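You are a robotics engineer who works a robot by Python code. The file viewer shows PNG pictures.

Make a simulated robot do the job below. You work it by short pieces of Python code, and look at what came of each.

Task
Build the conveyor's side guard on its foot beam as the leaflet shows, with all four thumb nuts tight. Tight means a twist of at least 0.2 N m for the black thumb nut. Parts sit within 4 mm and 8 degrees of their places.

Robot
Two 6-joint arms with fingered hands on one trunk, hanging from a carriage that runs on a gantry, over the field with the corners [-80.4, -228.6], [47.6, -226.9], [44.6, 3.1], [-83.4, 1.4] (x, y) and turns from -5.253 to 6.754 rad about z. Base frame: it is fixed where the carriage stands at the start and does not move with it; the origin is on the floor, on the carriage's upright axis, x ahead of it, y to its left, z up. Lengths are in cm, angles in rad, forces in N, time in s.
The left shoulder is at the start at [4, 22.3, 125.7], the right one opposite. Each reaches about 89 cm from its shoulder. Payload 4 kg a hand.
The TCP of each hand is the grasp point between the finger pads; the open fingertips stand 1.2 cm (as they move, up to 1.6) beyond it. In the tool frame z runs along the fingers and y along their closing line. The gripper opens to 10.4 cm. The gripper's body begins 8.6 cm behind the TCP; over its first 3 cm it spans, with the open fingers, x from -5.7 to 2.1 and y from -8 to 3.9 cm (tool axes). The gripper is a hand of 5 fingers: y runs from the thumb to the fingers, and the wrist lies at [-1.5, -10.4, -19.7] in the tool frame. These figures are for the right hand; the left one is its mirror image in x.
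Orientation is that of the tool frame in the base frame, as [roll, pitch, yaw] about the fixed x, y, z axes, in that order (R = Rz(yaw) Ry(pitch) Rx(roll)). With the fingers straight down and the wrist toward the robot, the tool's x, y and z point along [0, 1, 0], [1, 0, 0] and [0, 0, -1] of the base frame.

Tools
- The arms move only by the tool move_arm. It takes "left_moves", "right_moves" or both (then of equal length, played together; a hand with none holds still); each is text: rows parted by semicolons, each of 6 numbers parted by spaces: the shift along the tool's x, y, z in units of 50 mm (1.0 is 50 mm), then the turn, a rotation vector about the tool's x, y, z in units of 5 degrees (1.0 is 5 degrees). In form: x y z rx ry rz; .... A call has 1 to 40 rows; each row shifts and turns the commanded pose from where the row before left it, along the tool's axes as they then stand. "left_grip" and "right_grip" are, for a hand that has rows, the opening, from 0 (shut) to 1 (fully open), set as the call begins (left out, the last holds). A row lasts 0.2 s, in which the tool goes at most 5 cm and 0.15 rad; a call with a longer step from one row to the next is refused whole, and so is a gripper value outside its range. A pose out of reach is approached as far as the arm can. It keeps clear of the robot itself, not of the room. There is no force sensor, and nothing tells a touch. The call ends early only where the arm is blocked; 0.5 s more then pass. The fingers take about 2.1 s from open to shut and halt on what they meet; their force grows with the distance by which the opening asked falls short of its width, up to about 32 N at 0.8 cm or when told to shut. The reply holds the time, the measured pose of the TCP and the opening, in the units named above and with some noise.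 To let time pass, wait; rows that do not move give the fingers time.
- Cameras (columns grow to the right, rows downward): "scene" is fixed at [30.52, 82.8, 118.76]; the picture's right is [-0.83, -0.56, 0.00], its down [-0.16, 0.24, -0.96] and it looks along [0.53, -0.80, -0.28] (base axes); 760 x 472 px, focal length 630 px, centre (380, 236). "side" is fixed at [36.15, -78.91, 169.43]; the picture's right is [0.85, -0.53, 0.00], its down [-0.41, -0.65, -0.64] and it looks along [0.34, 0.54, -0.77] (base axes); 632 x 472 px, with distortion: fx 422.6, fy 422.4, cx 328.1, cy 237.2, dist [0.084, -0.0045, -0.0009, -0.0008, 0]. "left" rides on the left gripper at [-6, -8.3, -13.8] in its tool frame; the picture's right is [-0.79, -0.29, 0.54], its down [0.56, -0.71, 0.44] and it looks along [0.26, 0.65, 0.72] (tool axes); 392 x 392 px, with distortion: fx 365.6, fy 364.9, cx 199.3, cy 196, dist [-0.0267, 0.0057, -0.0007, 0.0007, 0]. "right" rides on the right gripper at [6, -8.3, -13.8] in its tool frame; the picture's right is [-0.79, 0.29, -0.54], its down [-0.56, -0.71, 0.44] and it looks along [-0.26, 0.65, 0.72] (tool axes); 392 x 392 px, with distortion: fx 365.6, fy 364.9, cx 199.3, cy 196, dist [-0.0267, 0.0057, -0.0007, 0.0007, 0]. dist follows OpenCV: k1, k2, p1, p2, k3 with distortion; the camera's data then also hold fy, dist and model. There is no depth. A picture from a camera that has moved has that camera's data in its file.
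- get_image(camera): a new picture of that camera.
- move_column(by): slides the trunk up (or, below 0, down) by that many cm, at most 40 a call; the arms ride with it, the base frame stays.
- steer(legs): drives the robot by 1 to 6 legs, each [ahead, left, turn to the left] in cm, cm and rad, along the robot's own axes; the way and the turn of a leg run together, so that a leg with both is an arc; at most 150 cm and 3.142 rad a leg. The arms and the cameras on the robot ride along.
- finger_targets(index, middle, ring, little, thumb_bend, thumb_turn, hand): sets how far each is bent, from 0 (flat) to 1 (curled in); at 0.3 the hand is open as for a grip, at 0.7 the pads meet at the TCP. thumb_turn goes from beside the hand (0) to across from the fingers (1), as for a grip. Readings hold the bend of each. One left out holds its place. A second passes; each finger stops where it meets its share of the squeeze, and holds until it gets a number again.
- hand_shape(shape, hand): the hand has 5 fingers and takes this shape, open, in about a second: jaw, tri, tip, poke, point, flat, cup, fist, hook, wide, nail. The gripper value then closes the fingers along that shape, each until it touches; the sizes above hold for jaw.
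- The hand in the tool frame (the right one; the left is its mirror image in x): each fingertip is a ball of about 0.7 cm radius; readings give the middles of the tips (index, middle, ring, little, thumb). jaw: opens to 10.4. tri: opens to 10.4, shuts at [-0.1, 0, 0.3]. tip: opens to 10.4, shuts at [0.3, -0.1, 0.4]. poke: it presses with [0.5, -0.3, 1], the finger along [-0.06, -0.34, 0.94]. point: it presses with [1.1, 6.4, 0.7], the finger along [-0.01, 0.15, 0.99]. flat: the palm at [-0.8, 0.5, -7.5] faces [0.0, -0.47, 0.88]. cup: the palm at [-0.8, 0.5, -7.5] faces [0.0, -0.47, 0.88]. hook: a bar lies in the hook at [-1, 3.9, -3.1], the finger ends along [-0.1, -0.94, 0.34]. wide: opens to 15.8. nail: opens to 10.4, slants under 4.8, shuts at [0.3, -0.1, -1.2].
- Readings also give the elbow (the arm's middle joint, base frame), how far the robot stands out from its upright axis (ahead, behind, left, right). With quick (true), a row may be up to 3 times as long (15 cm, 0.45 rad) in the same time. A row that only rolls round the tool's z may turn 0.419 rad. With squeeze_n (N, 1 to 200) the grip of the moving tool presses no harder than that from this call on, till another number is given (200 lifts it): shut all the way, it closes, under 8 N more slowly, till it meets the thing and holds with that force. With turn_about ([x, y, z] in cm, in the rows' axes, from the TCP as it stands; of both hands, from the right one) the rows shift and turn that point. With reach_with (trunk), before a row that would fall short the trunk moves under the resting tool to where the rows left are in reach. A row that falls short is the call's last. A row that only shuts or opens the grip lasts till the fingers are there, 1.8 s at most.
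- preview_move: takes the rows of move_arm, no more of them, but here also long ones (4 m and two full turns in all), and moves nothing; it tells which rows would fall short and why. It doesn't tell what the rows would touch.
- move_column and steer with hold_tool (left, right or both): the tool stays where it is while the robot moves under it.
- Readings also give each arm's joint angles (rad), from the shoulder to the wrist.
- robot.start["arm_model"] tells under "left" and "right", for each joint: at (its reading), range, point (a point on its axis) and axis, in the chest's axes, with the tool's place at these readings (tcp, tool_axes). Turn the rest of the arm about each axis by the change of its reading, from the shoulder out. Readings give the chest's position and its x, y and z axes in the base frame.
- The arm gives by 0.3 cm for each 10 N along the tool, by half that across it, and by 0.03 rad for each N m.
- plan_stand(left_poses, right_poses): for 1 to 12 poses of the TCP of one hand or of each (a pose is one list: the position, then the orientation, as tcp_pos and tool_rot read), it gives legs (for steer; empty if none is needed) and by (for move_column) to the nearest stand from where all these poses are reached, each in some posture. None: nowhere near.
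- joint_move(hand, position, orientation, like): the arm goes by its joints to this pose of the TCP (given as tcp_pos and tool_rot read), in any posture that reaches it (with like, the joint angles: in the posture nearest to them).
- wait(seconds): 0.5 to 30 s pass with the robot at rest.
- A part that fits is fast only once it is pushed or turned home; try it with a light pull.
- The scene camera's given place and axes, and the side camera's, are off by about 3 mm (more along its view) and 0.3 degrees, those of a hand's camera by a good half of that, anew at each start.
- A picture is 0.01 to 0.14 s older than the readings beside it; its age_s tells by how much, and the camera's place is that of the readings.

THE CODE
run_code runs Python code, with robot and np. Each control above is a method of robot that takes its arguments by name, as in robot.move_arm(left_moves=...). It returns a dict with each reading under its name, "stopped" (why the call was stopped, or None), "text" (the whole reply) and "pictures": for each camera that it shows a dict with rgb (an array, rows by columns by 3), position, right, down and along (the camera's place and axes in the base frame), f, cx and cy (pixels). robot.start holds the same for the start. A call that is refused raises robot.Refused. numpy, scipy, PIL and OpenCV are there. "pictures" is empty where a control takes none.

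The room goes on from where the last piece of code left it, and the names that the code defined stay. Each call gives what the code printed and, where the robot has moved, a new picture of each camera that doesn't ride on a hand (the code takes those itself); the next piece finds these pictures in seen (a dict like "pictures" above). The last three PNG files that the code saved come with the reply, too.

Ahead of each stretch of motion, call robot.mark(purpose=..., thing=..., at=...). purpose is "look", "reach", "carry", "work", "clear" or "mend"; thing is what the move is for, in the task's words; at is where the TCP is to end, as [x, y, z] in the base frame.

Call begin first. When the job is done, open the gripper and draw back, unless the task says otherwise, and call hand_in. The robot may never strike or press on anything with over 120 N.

Request:
begin()

```text
The code runs in /workdir/runs/start0.
clock: 0.0
left_tcp_pos: [59.18, 42.37, 107.44]
left_tool_rot: [-3.141, 0.0, 1.571]
left_finger_gap: 10.34
left_shape: jaw
left_bend: [0.3, 0.3, 0.3, 0.3, 0.3, 0.98]
left_fingertips: [[-1.14, 5.8, 0.41], [1.01, 5.95, 0.37], [3.03, 5.9, 0.03], [5.45, 5.53, -1.79], [0.02, -5.87, 0.22]]
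left_joint angles: [0.731, 0.494, 0.0, 1.73, 0.506, -1.796, 0.077]
left_elbow: [26.56, 38.83, 105.22]
right_tcp_pos: [50.94, -35.64, 107.72]
right_tool_rot: [3.141, 0.0, 1.569]
right_finger_gap: 10.38
right_shape: jaw
right_bend: [0.3, 0.3, 0.3, 0.3, 0.3, 0.98]
right_fingertips: [[1.08, 5.84, 0.3], [-1.01, 5.98, 0.32], [-3.13, 5.87, 0.04], [-5.61, 5.51, -1.79], [0.01, -5.86, 0.19]]
right_joint angles: [0.546, 0.463, 0.0, 2.159, 0.51, -1.995, 0.274]
right_elbow: [22.71, -37.81, 100.87]
trunk travel left (down, up): [-43.0, 37.0]
robot x, y, heading: [-0.03, -0.19, -0.001]
stands out: [66.8, 9.4, 48.7, 44.7]
chest position: [0.08, -0.01, 125.68]
chest axes: [[1.0, 0.0, 0.0], [0.0, 1.0, 0.0], [0.0, 0.0, 1.0]]
at 0 s; pictures: scene, side
```

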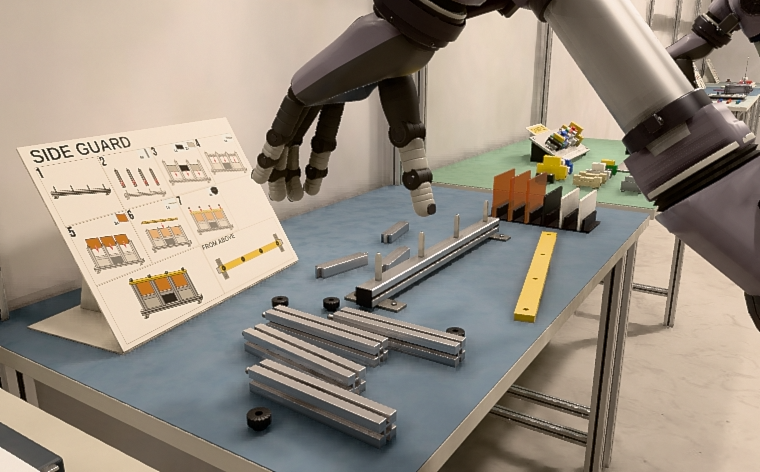

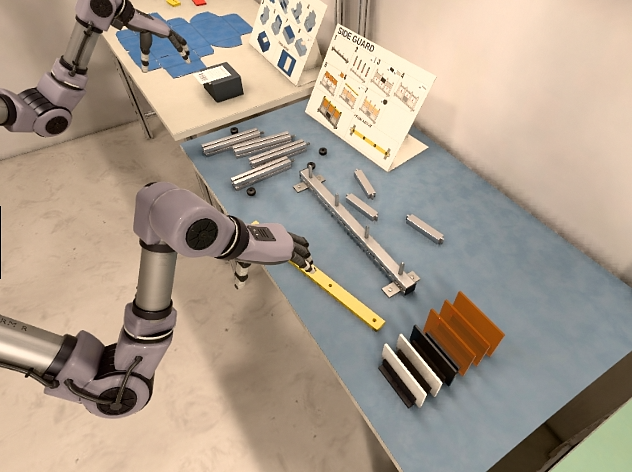

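```python
from PIL import Image
import cv2, json
print(robot.start.keys())
print(robot.start["arm_model"])
P={}
for c in ["scene","side","left","right"]:
    r=robot.get_image(camera=c)
    p=r["pictures"][c]; P[c]=p
    print(c,{k:v for k,v in p.items() if k!='rgb'})
def up(rgb,box=None,s=3):
    im=Image.fromarray(rgb)
    if box: im=im.crop(box)
    return im.resize((int(im.width*s),int(im.height*s)),Image.LANCZOS)
up(P['scene']['rgb'],(10,110,310,360),5).save('a.png')
Image.fromarray(np.hstack([P['left']['rgb'],P['right']['rgb']])).resize((1568,784),Image.LANCZOS).save('b.png')
up(P['side']['rgb'],(290,15,450,180),7).save('c.png')
```

```text
dict_keys(['stopped', 'text', 'clock', 'left_tcp_pos', 'left_tool_rot', 'left_finger_gap', 'left_shape', 'left_bend', 'left_fingertips', 'left_joint angles', 'left_elbow', 'right_tcp_pos', 'right_tool_rot', 'right_finger_gap', 'right_shape', 'right_bend', 'right_fingertips', 'right_joint angles', 'right_elbow', 'trunk travel left (down, up)', 'robot x, y, heading', 'stands out', 'chest position', 'chest axes', 'pictures', 'arm_model'])
{'left': {'at': [0.73112, 0.49445, 0.0, 1.72962, 0.50632, -1.79559, 0.07714], 'range': [[-1.15192, 2.96706], [-0.40143, 2.56563], [0.0, 0.0], [0.03491, 2.51327], [-2.86234, 2.86234], [-2.00713, 2.00713], [-3.00197, 3.00197]], 'point': [[4.0, 15.24, 0.0], [4.0, 22.3, 0.0], [10.07, 27.2, -6.76], [26.48, 38.63, -20.53], [34.94, 39.31, -14.62], [48.81, 43.97, 1.69], [52.12, 43.97, -2.7]], 'axis': [[0.0, -1.0, 0.0], [0.7444, 0.0, 0.6677], [0.0, 0.0, 0.0], [0.3169, -0.8802, -0.3533], [-0.6421, 0.0751, -0.7629], [-0.0614, -0.997, -0.0464], [-0.6018, -0.0001, 0.7986]], 'slides': [False, False, False, False, False, False, False], 'tcp': [59.25, 42.47, -18.03], 'tool_axes': [[-0.0001, 1.0, 0.0], [1.0, 0.0001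, 0.0], [0.0, 0.0, -1.0]]}, 'right': {'at': [0.54681, 0.46304, 0.0, 2.1581, 0.50911, -1.99456, 0.27454], 'range': [[-1.15192, 2.96706], [-0.40143, 2.56563], [0.0, 0.0], [0.03491, 2.51327], [-2.86234, 2.86234], [-2.00713, 2.00713], [-3.00197, 3.00197]], 'point': [[4.0, -15.23, 0.0], [4.0, -22.3, 0.0], [8.8, -26.91, -7.89], [22.59, -37.67, -24.72], [29.68, -36.35, -17.31], [40.55, -37.17, 1.69], [43.86, -37.17, -2.7]], 'axis': [[0.0, -1.0, 0.0], [-0.8542, 0.0, -0.5199], [0.0, 0.0, 0.0], [-0.2322, -0.8947, 0.3815], [0.4533, 0.2475, 0.8563], [0.2167, -0.9625, 0.1635], [0.6018, -0.0002, -0.7987]], 'slides': [False, False, False, False, False, False, False], 'tcp': [51.0, -35.68, -18.03], 'tool_axes': [[-0.0002, 1.0, -0.0004], [1.0, 0.0002, 0.0], [0.0, -0.0004, -1.0]]}}
scene {'position': array([ 30.52,  82.8 , 118.76]), 'right': array([-0.8314, -0.5556,  0.    ]), 'down': array([-0.1579,  0.2363, -0.9588]), 'along': array([ 0.5327, -0.7972, -0.2842]), 'f': 629.9, 'cx': 380.0, 'cy': 236.0, 'age_s': 0.075}
side {'position': array([ 36.15, -78.91, 169.43]), 'right': array([ 0.8453, -0.5343,  0.    ]), 'down': array([-0.4105, -0.6494, -0.6401]), 'along': array([ 0.3421,  0.5411, -0.7683]), 'f': 422.6, 'cx': 328.1, 'cy': 237.2, 'fy': 422.4, 'dist': array([ 0.084 , -0.0045, -0.0009, -0.0008,  0.    ]), 'model': 'radial', 'age_s': 0.089}
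left {'position': array([ 50.93,  36.38, 121.48]), 'right': array([-0.2892, -0.7875, -0.5443]), 'down': array([-0.7053,  0.5597, -0.4351]), 'along': array([ 0.6473,  0.2581, -0.7173]), 'f': 365.6, 'cx': 199.3, 'cy': 196.0, 'fy': 364.9, 'dist': array([-0.0267,  0.0057, -0.0007,  0.0007,  0.    ]), 'model': 'radial', 'age_s': 0.102}
right {'position': array([ 42.62, -29.66, 121.59]), 'right': array([ 0.2892, -0.7881,  0.5434]), 'down': array([-0.7053, -0.5592, -0.4357]), 'along': array([ 0.6472, -0.2573, -0.7176]), 'f': 365.6, 'cx': 199.3, 'cy': 196.0, 'fy': 364.9, 'dist': array([-0.0267,  0.0057, -0.0007,  0.0007,  0.    ]), 'model': 'radial', 'age_s': 0.102}
at 0 s; pictures: a.png, b.png, c.png
```

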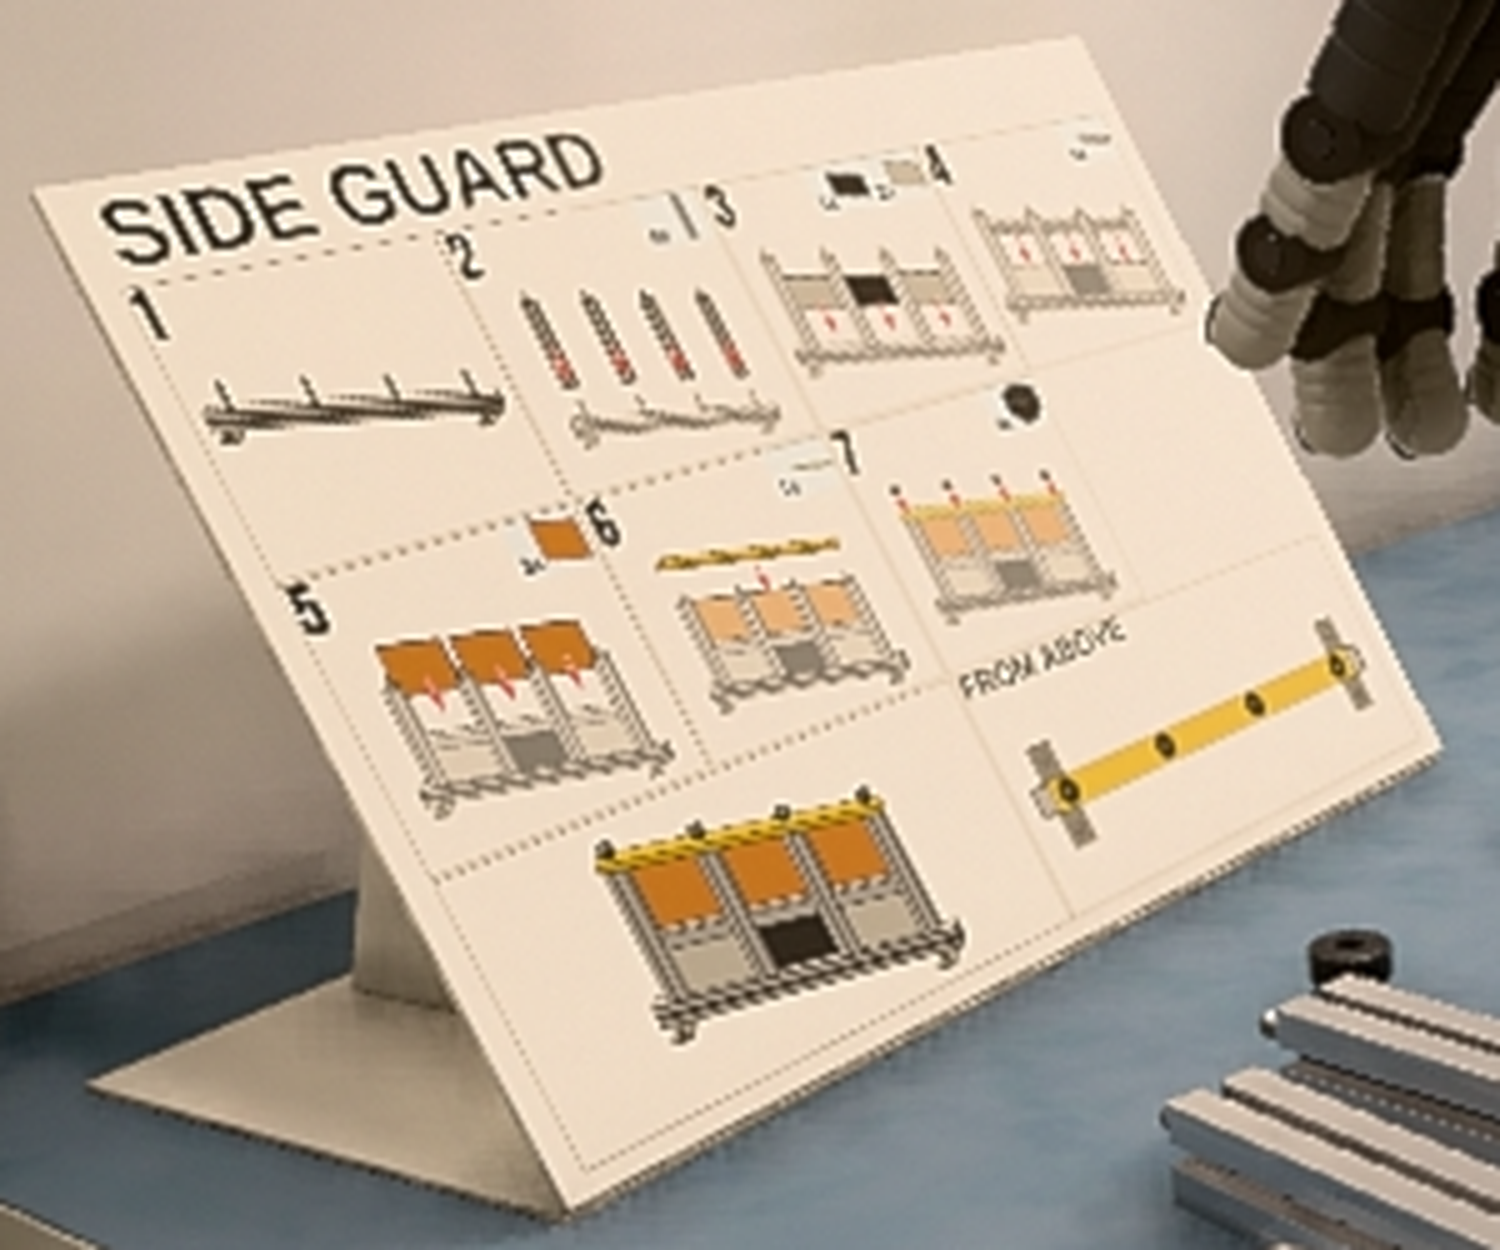

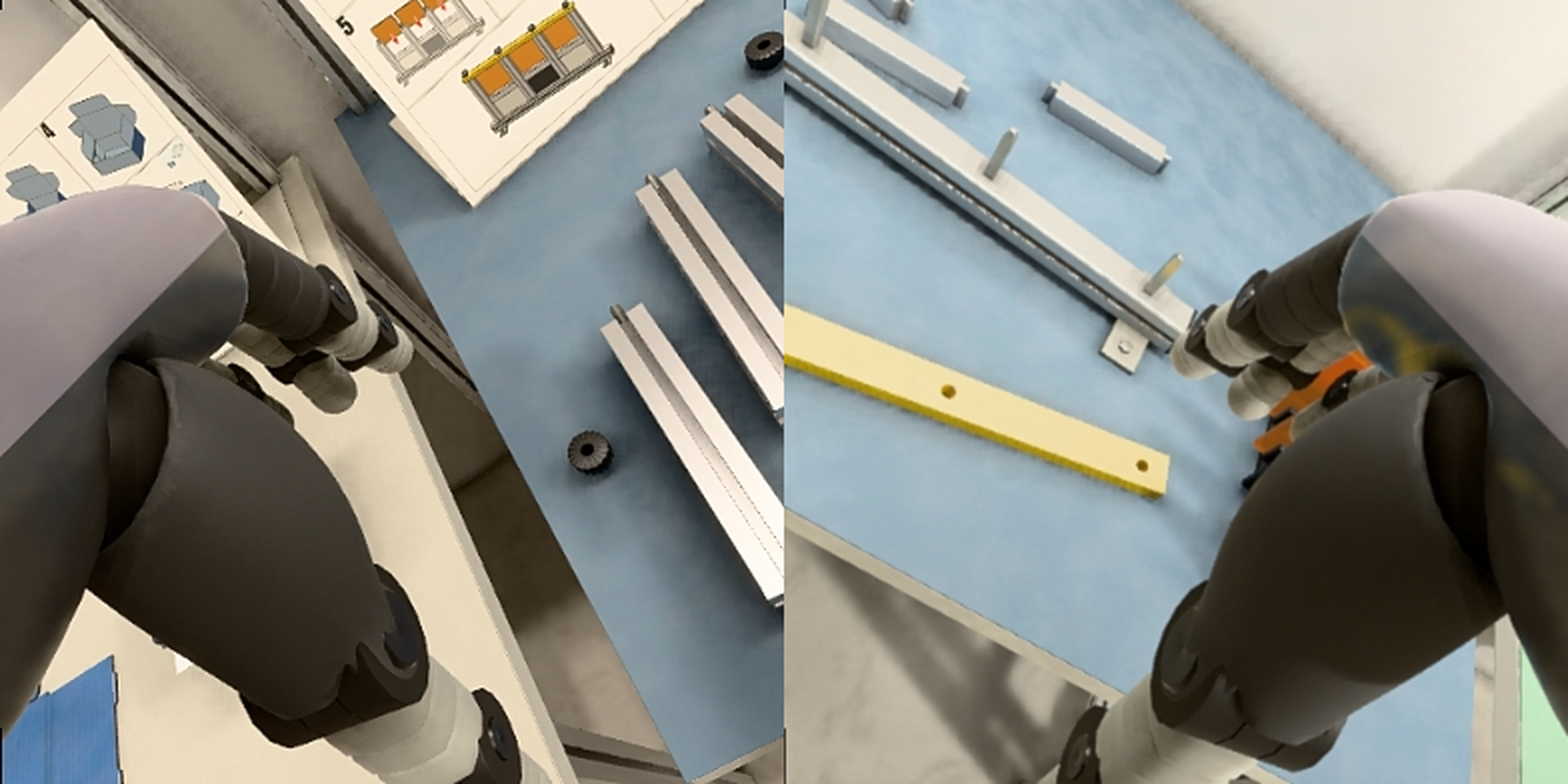

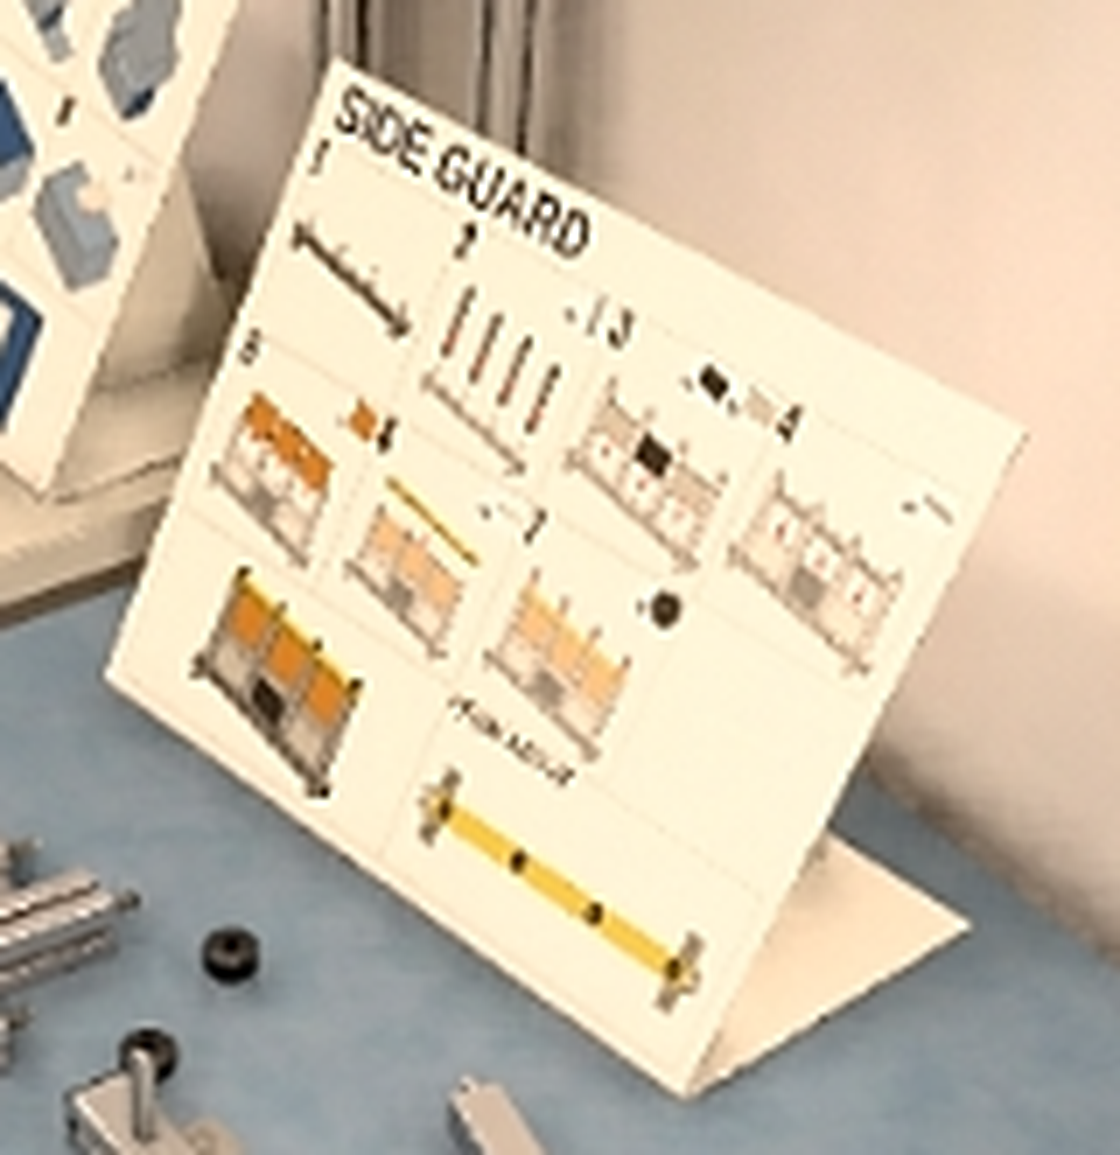

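```python
def grab(c,n=1):
    ims=[]
    for i in range(n):
        p=robot.get_image(camera=c)["pictures"][c]; ims.append(p['rgb'].astype(float))
    p=dict(p); p['rgb']=np.clip(np.mean(ims,0),0,255).astype(np.uint8)
    return p
for c in ["scene","side","left","right"]:
    P[c]=grab(c,8)
P0=dict(P)
from PIL import ImageDraw
def zoom(p,box,s,fn=None,pts=None,lines=None,grid=10,gamma=1.0):
    rgb=p['rgb']
    if gamma!=1.0: rgb=(255*(rgb/255.)**gamma).astype(np.uint8)
    im=Image.fromarray(rgb).crop(box)
    im=im.resize((int(im.width*s),int(im.height*s)),Image.BICUBIC)
    d=ImageDraw.Draw(im)
    X=lambda u:(u-box[0]+0.5)*s
    Y=lambda v:(v-box[1]+0.5)*s
    if grid:
        for u in range((box[0]//grid+1)*grid,box[2],grid):
            d.line([(X(u),0),(X(u),6)],fill=(255,0,0)); 
            d.text((X(u)-8,7),str(u),fill=(255,0,0))
        for v in range((box[1]//grid+1)*grid,box[3],grid):
            d.line([(0,Y(v)),(6,Y(v))],fill=(255,0,0)); d.text((8,Y(v)-5),str(v),fill=(255,0,0))
    if pts is not None:
        for u,v in pts:
            d.line([(X(u)-4,Y(v)),(X(u)+4,Y(v))],fill=(255,0,0)); d.line([(X(u),Y(v)-4),(X(u),Y(v)+4)],fill=(255,0,0))
    if lines is not None:
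        for a,b in lines:
            d.line([(X(a[0]),Y(a[1])),(X(b[0]),Y(b[1]))],fill=(255,0,0))
    if fn: im.save(fn)
    return im
zoom(P['scene'],(230,280,480,460),6,'a.png')
zoom(P['scene'],(305,160,610,330),5,'b.png')
zoom(P['side'],(190,115,460,310),5.5,'c.png')
```

```text
at 0 s; pictures: a.png, b.png, c.png
```

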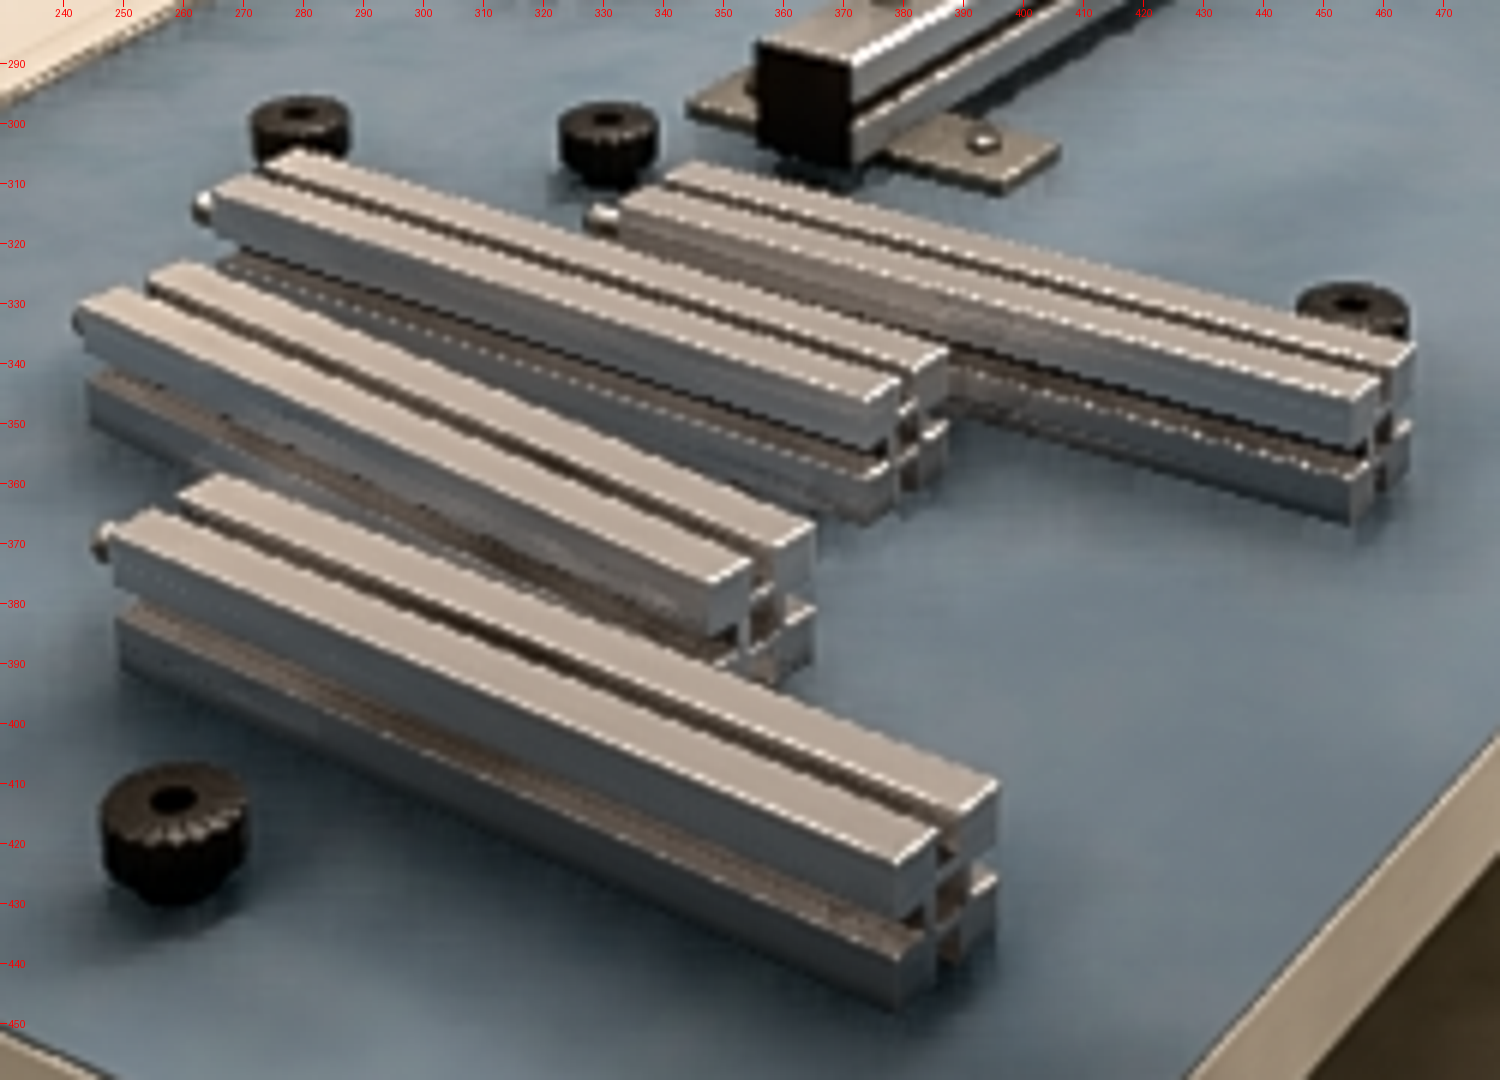

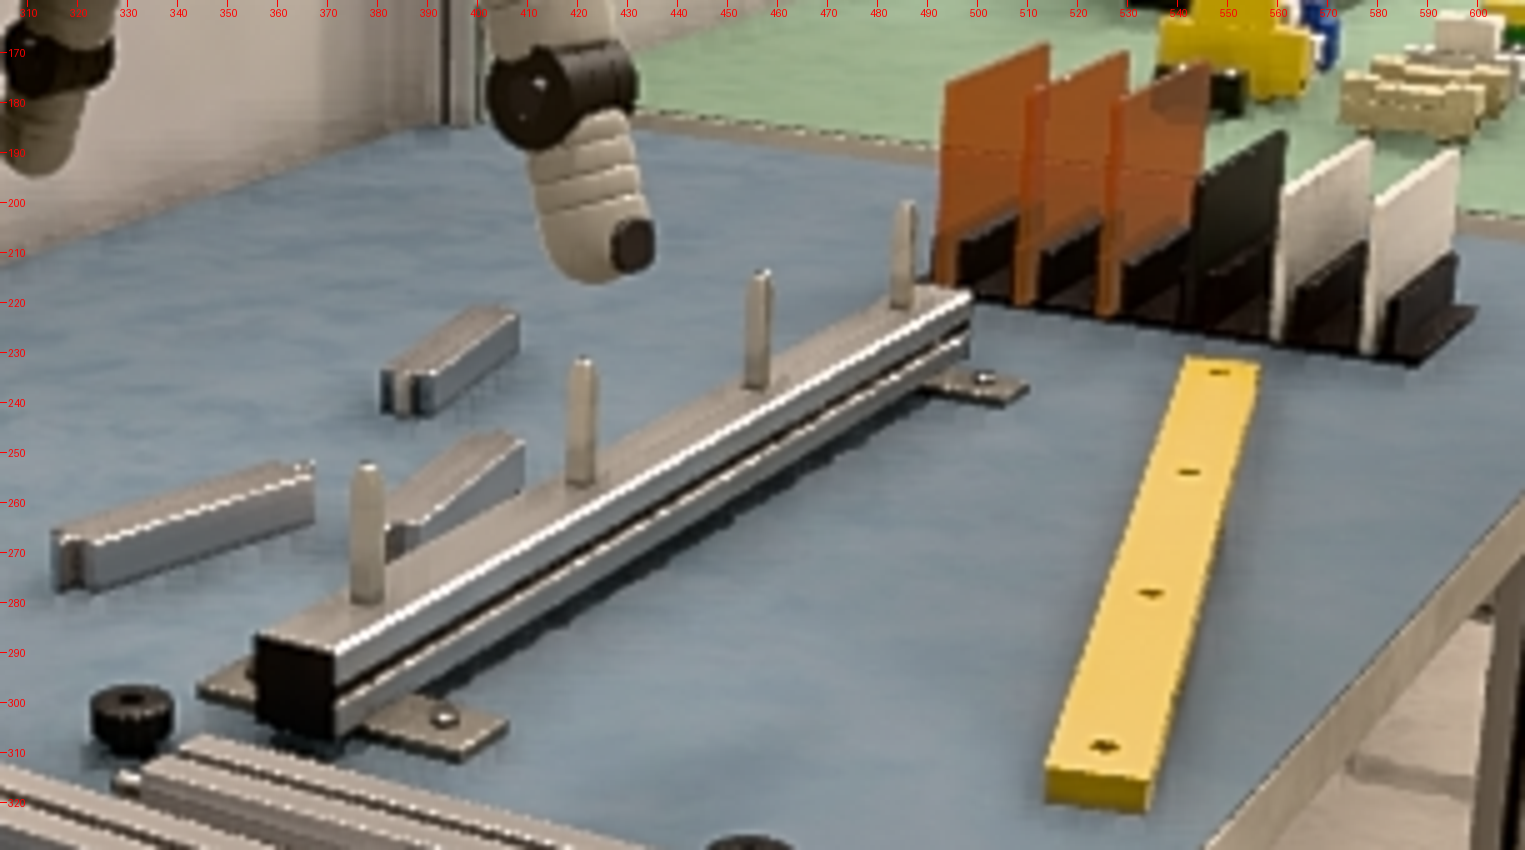

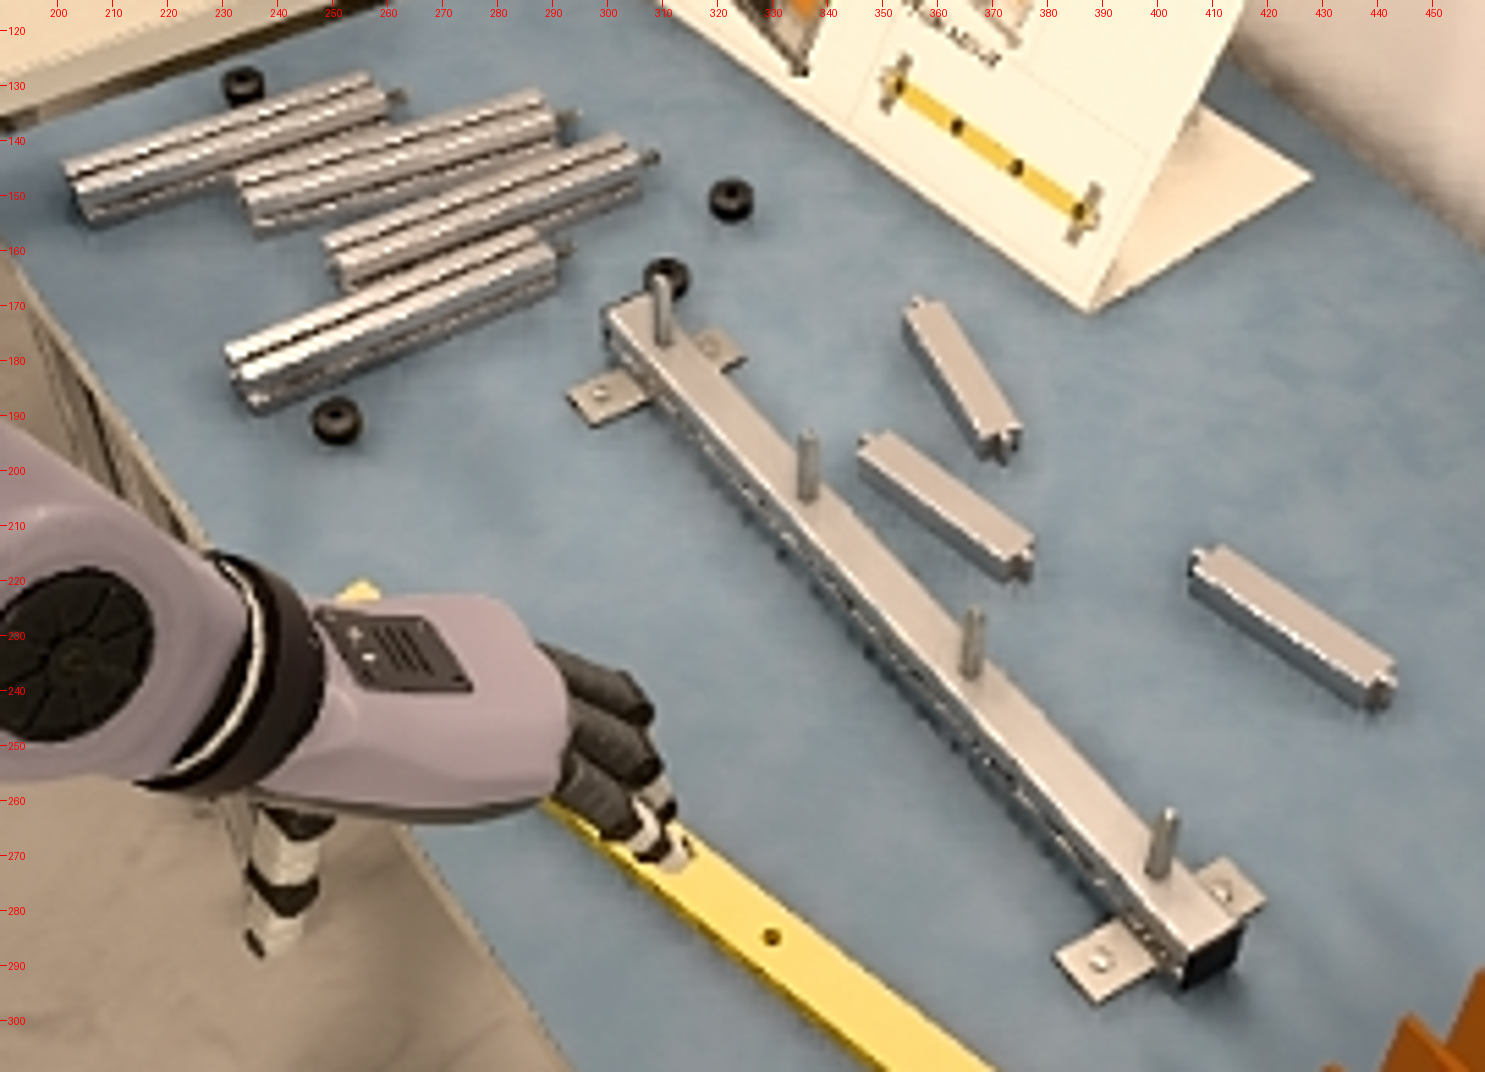

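```python
from scipy.spatial.transform import Rotation as Rot
from scipy.optimize import least_squares
np.set_printoptions(precision=2,suppress=True,linewidth=160)
def KD(p):
    K=np.array([[p['f'],0,p['cx']],[0,p.get('fy',p['f']),p['cy']],[0,0,1.]])
    D=np.array(p.get('dist',np.zeros(5)),float)
    return K,D
def RC(p): return np.array([p['right'],p['down'],p['along']],float)
def proj(p,X):
    X=np.atleast_2d(np.array(X,float)); K,D=KD(p)
    Xc=(X-p['position'])@RC(p).T
    uv,_=cv2.projectPoints(Xc.reshape(-1,1,3),np.zeros(3),np.zeros(3),K,D)
    return uv.reshape(-1,2)-0.5
def ray(p,uv):
    K,D=KD(p)
    n=cv2.undistortPoints((np.array(uv,float)+0.5).reshape(1,1,2),K,D).ravel()
    d=RC(p).T@np.array([n[0],n[1],1]); return d/np.linalg.norm(d)
def onz(p,uv,z):
    d=ray(p,uv); return p['position']+d*(z-p['position'][2])/d[2]
def tri(*obs):
    A=np.zeros((3,3));b=np.zeros(3)
    for p,uv in obs:
        d=ray(p,uv);M=np.eye(3)-np.outer(d,d);A+=M;b+=M@p['position']
    X=np.linalg.solve(A,b)
    r=least_squares(lambda X:np.concatenate([proj(p,X)[0]-uv for p,uv in obs]),X)
    return r.x,r.fun
S,D_=P['scene'],P['side']
pairs={'pin1top':((377.7,251.8),(309.8,164.8)),'pin2top':((421,230.8),(336.7,192.8)),'pin3top':((456.7,213.5),(366.8,225)),'pin4top':((486,199.6),(402,261.6)),
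'hole4':((548.3,234),(374.3,320.3)),'hole3':((542.2,253.9),(329.9,284.8)),
'nutA':((258.4,412.6),(233.6,129.1)),'nutB':((279.4,298),(322.5,149.6)),'nutC':((330.8,299.2),(310.7,164.2)),'nutD':((454.9,330),(250.9,189.7)),
'foot1a':((406,304.5),(297.7,191.5)),'foot1b':((396.5,309.7),(292.7,186.3)),'foot2a':((510,236.6),(389,296.3)),'foot2b':((505,239.5),(381.3,288.5)),'bolt1':((393.4,302.5),(298.7,185.8)),'bolt2':((501.3,234.8),(389.6,288.7)),
'beamNL':((371.5,290),(300,171.5)),'beamNR':((498.5,218.5),(405,287.5)),
'leafBL':((123,353.5),(304.6,111.7)),'leafBR':((298.5,259.5),(387.5,171.3))}
for k,(a,b) in pairs.items():
    X,r=tri((S,a),(D_,b)); print(k,X,r)
zoom(P['side'],(340,270,520,420),7,'a.png')
zoom(P['right'],(0,0,260,260),5,'b.png')
zoom(P['left'],(220,0,392,330),4.5,'c.png')
```

```text
pin1top [83.03  4.57 88.07] [ 0.6   0.56  0.74 -1.3 ]
pin2top [83.27 -9.43 88.09] [ 0.68  0.61  0.74 -1.22]
pin3top [ 83.39 -23.46  88.13] [ 0.95  0.8   0.9  -1.39]
pin4top [ 83.61 -37.45  88.1 ] [ 1.02  0.82  0.83 -1.22]
hole4 [ 71.66 -43.73  80.93] [ 1.46  0.89  1.29 -1.43]
hole3 [ 68.12 -29.93  80.98] [ 1.09  0.65  1.14 -1.24]
nutA [74.17 40.75 81.42] [ 0.27  0.24  0.6  -0.98]
nutB [94.13 15.55 81.48] [ 0.46  0.48  0.61 -1.23]
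nutC [87.2  11.43 81.45] [ 0.52  0.49  0.71 -1.25]
nutD [66.07 10.77 81.51] [ 0.41  0.27  0.68 -0.84]
foot1a [78.08  4.01 80.13] [ 0.4   0.32  0.56 -0.82]
foot1b [78.05  6.81 80.23] [ 0.6   0.48  0.86 -1.26]
foot2a [ 78.82 -40.05  80.14] [ 0.95  0.66  0.84 -1.06]
foot2b [ 78.7  -37.21  80.18] [ 1.24  0.86  1.13 -1.43]
bolt1 [79.42  5.57 80.68] [ 0.53  0.43  0.74 -1.11]
bolt2 [ 80.15 -38.57  80.64] [ 1.18  0.84  1.05 -1.35]
beamNL [81.63  8.4  83.22] [ 0.47  0.42  0.65 -1.06]
beamNR [ 82.19 -41.45  83.27] [ 1.21  0.9   1.   -1.36]
leafBL [100.84  38.77  79.95] [ 0.25  0.3   0.39 -0.97]
leafBR [106.47  -3.23  80.19] [ 0.43  0.47  0.43 -0.94]
at 0 s; pictures: a.png, b.png, c.png
```

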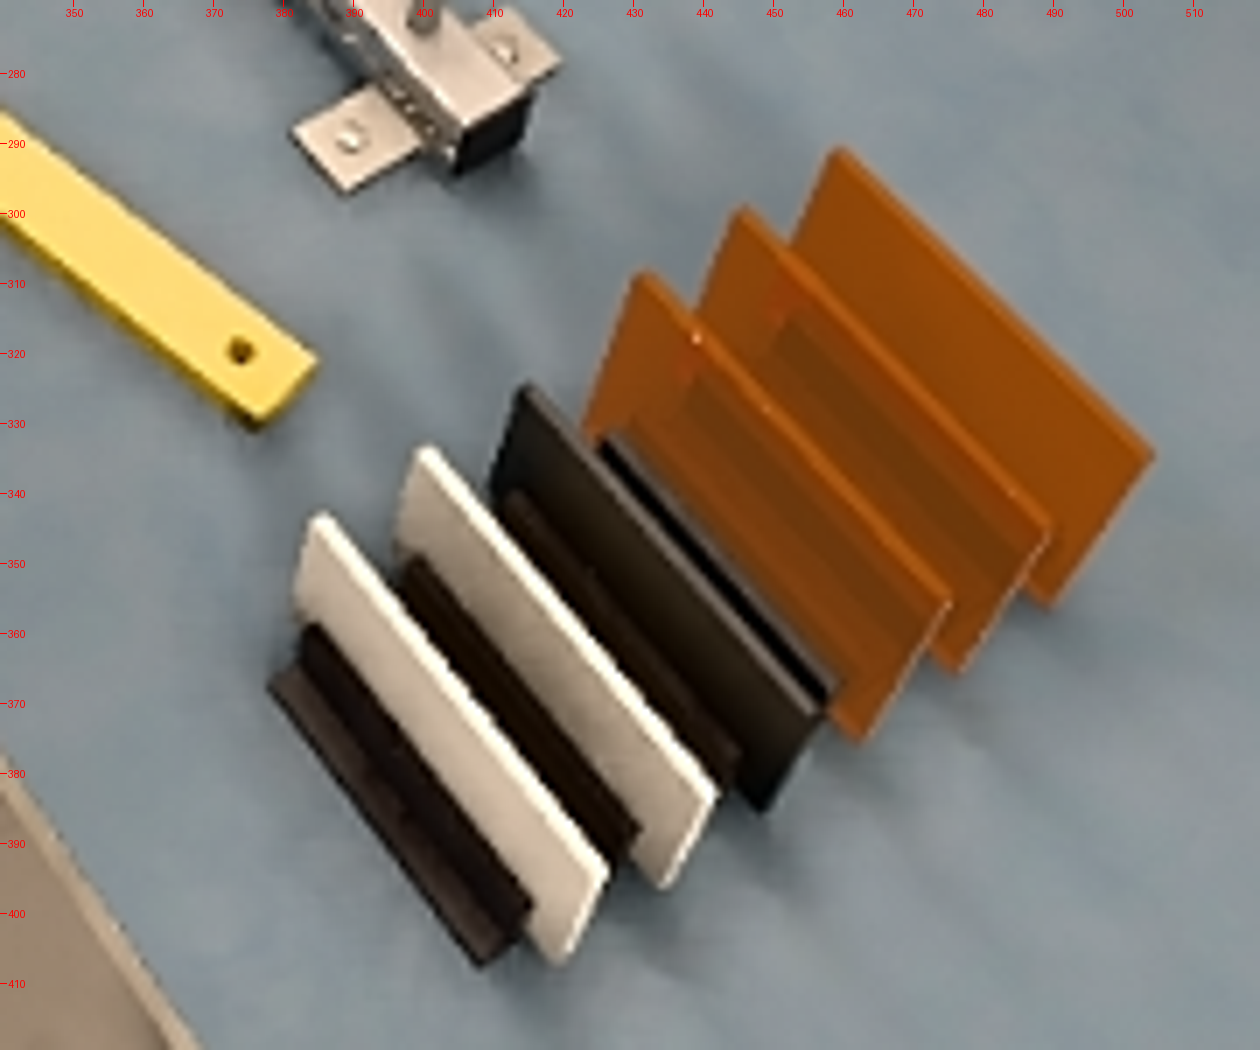

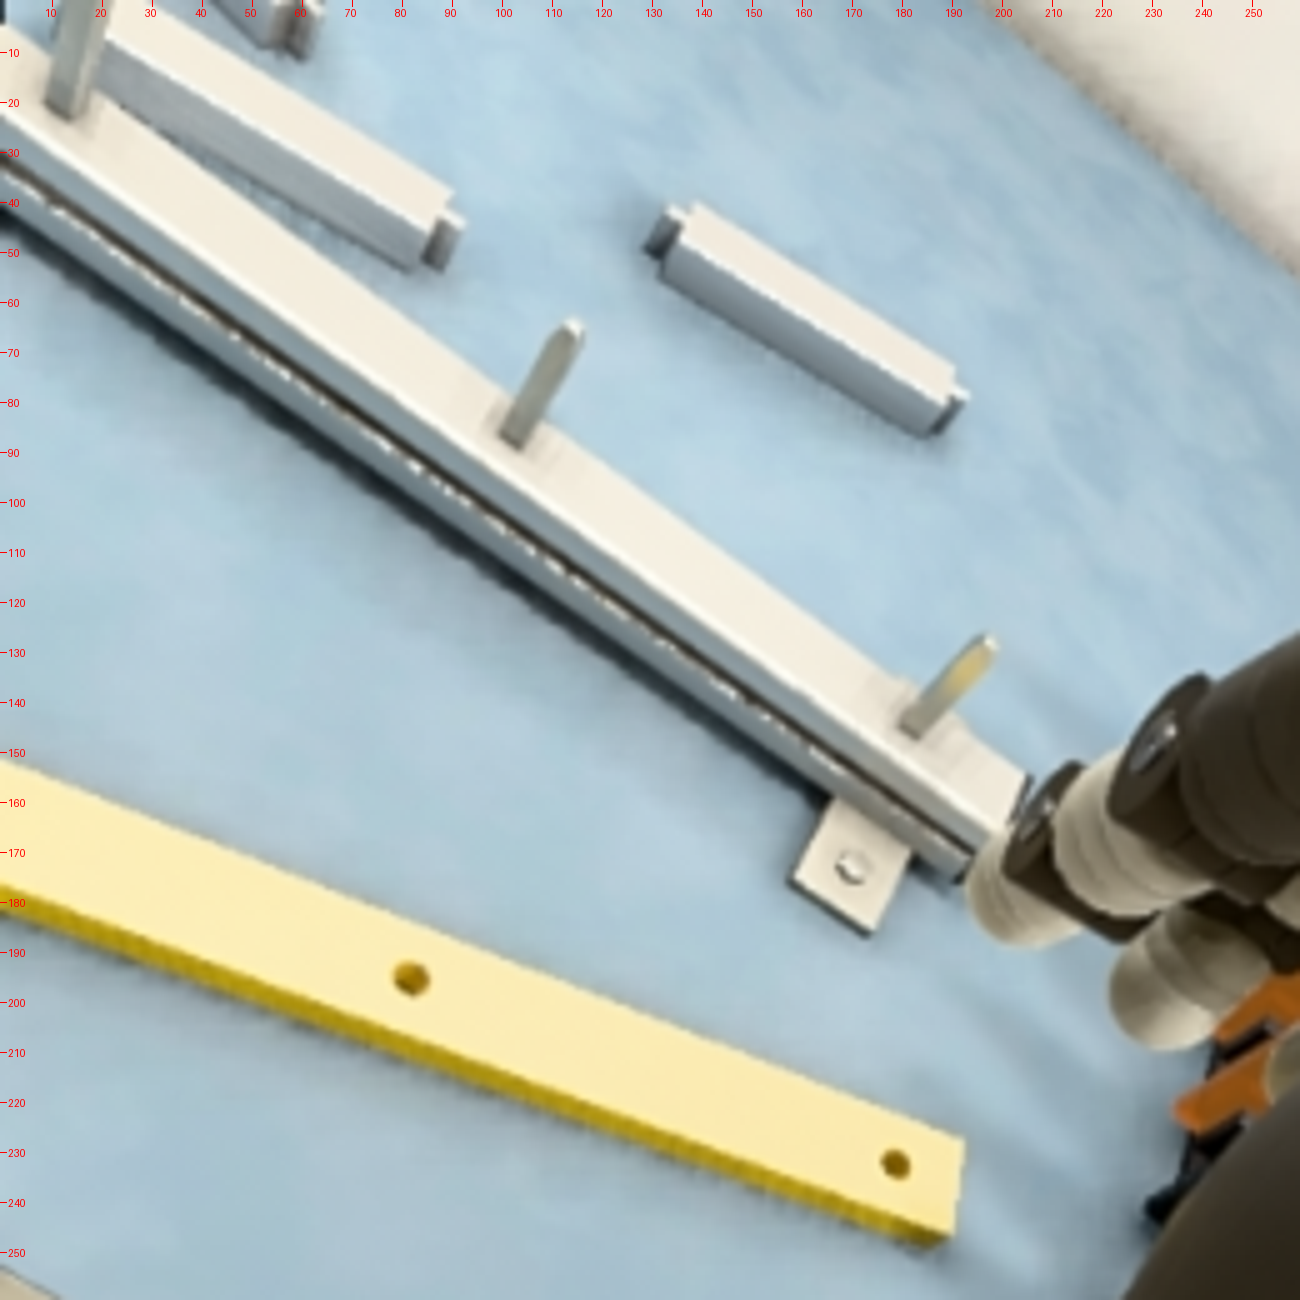

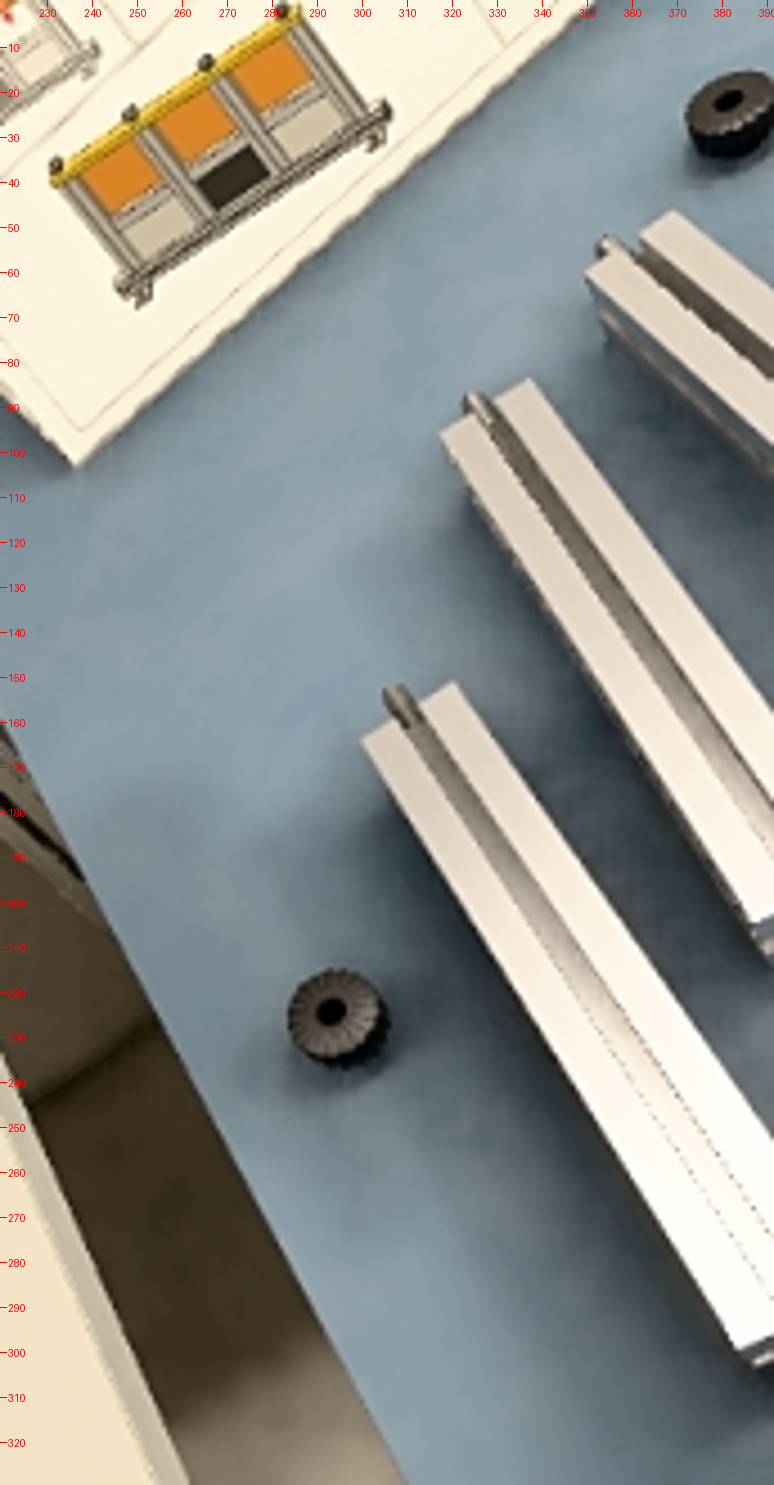

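```python
rs=[robot.get_image(camera='right') for i in range(12)]
print(rs[0].keys())
print(rs[0]['text'])
np.set_printoptions(precision=4,suppress=True,linewidth=160)
for r in rs[:6]:
    p=r['pictures']['right']; print(p['position'],p['right'],p['along'],r.get('right_tcp_pos'),r.get('right_tool_rot'),r.get('clock'))
zoom(P['side'],(340,160,450,250),12,'a.png',grid=5)
zoom(P['scene'],(310,215,430,285),12,'b.png',grid=5)
zoom(P['scene'],(480,160,605,240),12,'c.png',grid=5,gamma=0.7)
```

```text
dict_keys(['stopped', 'text', 'taken', 'pictures'])
taken
[ 42.62 -29.66 121.59] [ 0.2892 -0.7881  0.5434] [ 0.6472 -0.2573 -0.7176] None None None
[ 42.62 -29.66 121.59] [ 0.2892 -0.7881  0.5434] [ 0.6472 -0.2573 -0.7176] None None None
[ 42.62 -29.66 121.59] [ 0.2892 -0.7881  0.5434] [ 0.6472 -0.2573 -0.7176] None None None
[ 42.62 -29.66 121.59] [ 0.2892 -0.7881  0.5434] [ 0.6472 -0.2573 -0.7176] None None None
[ 42.62 -29.66 121.59] [ 0.2892 -0.7881  0.5434] [ 0.6472 -0.2573 -0.7176] None None None
[ 42.62 -29.66 121.59] [ 0.2892 -0.7881  0.5434] [ 0.6472 -0.2573 -0.7176] None None None
at 0 s; pictures: a.png, b.png, c.png
```

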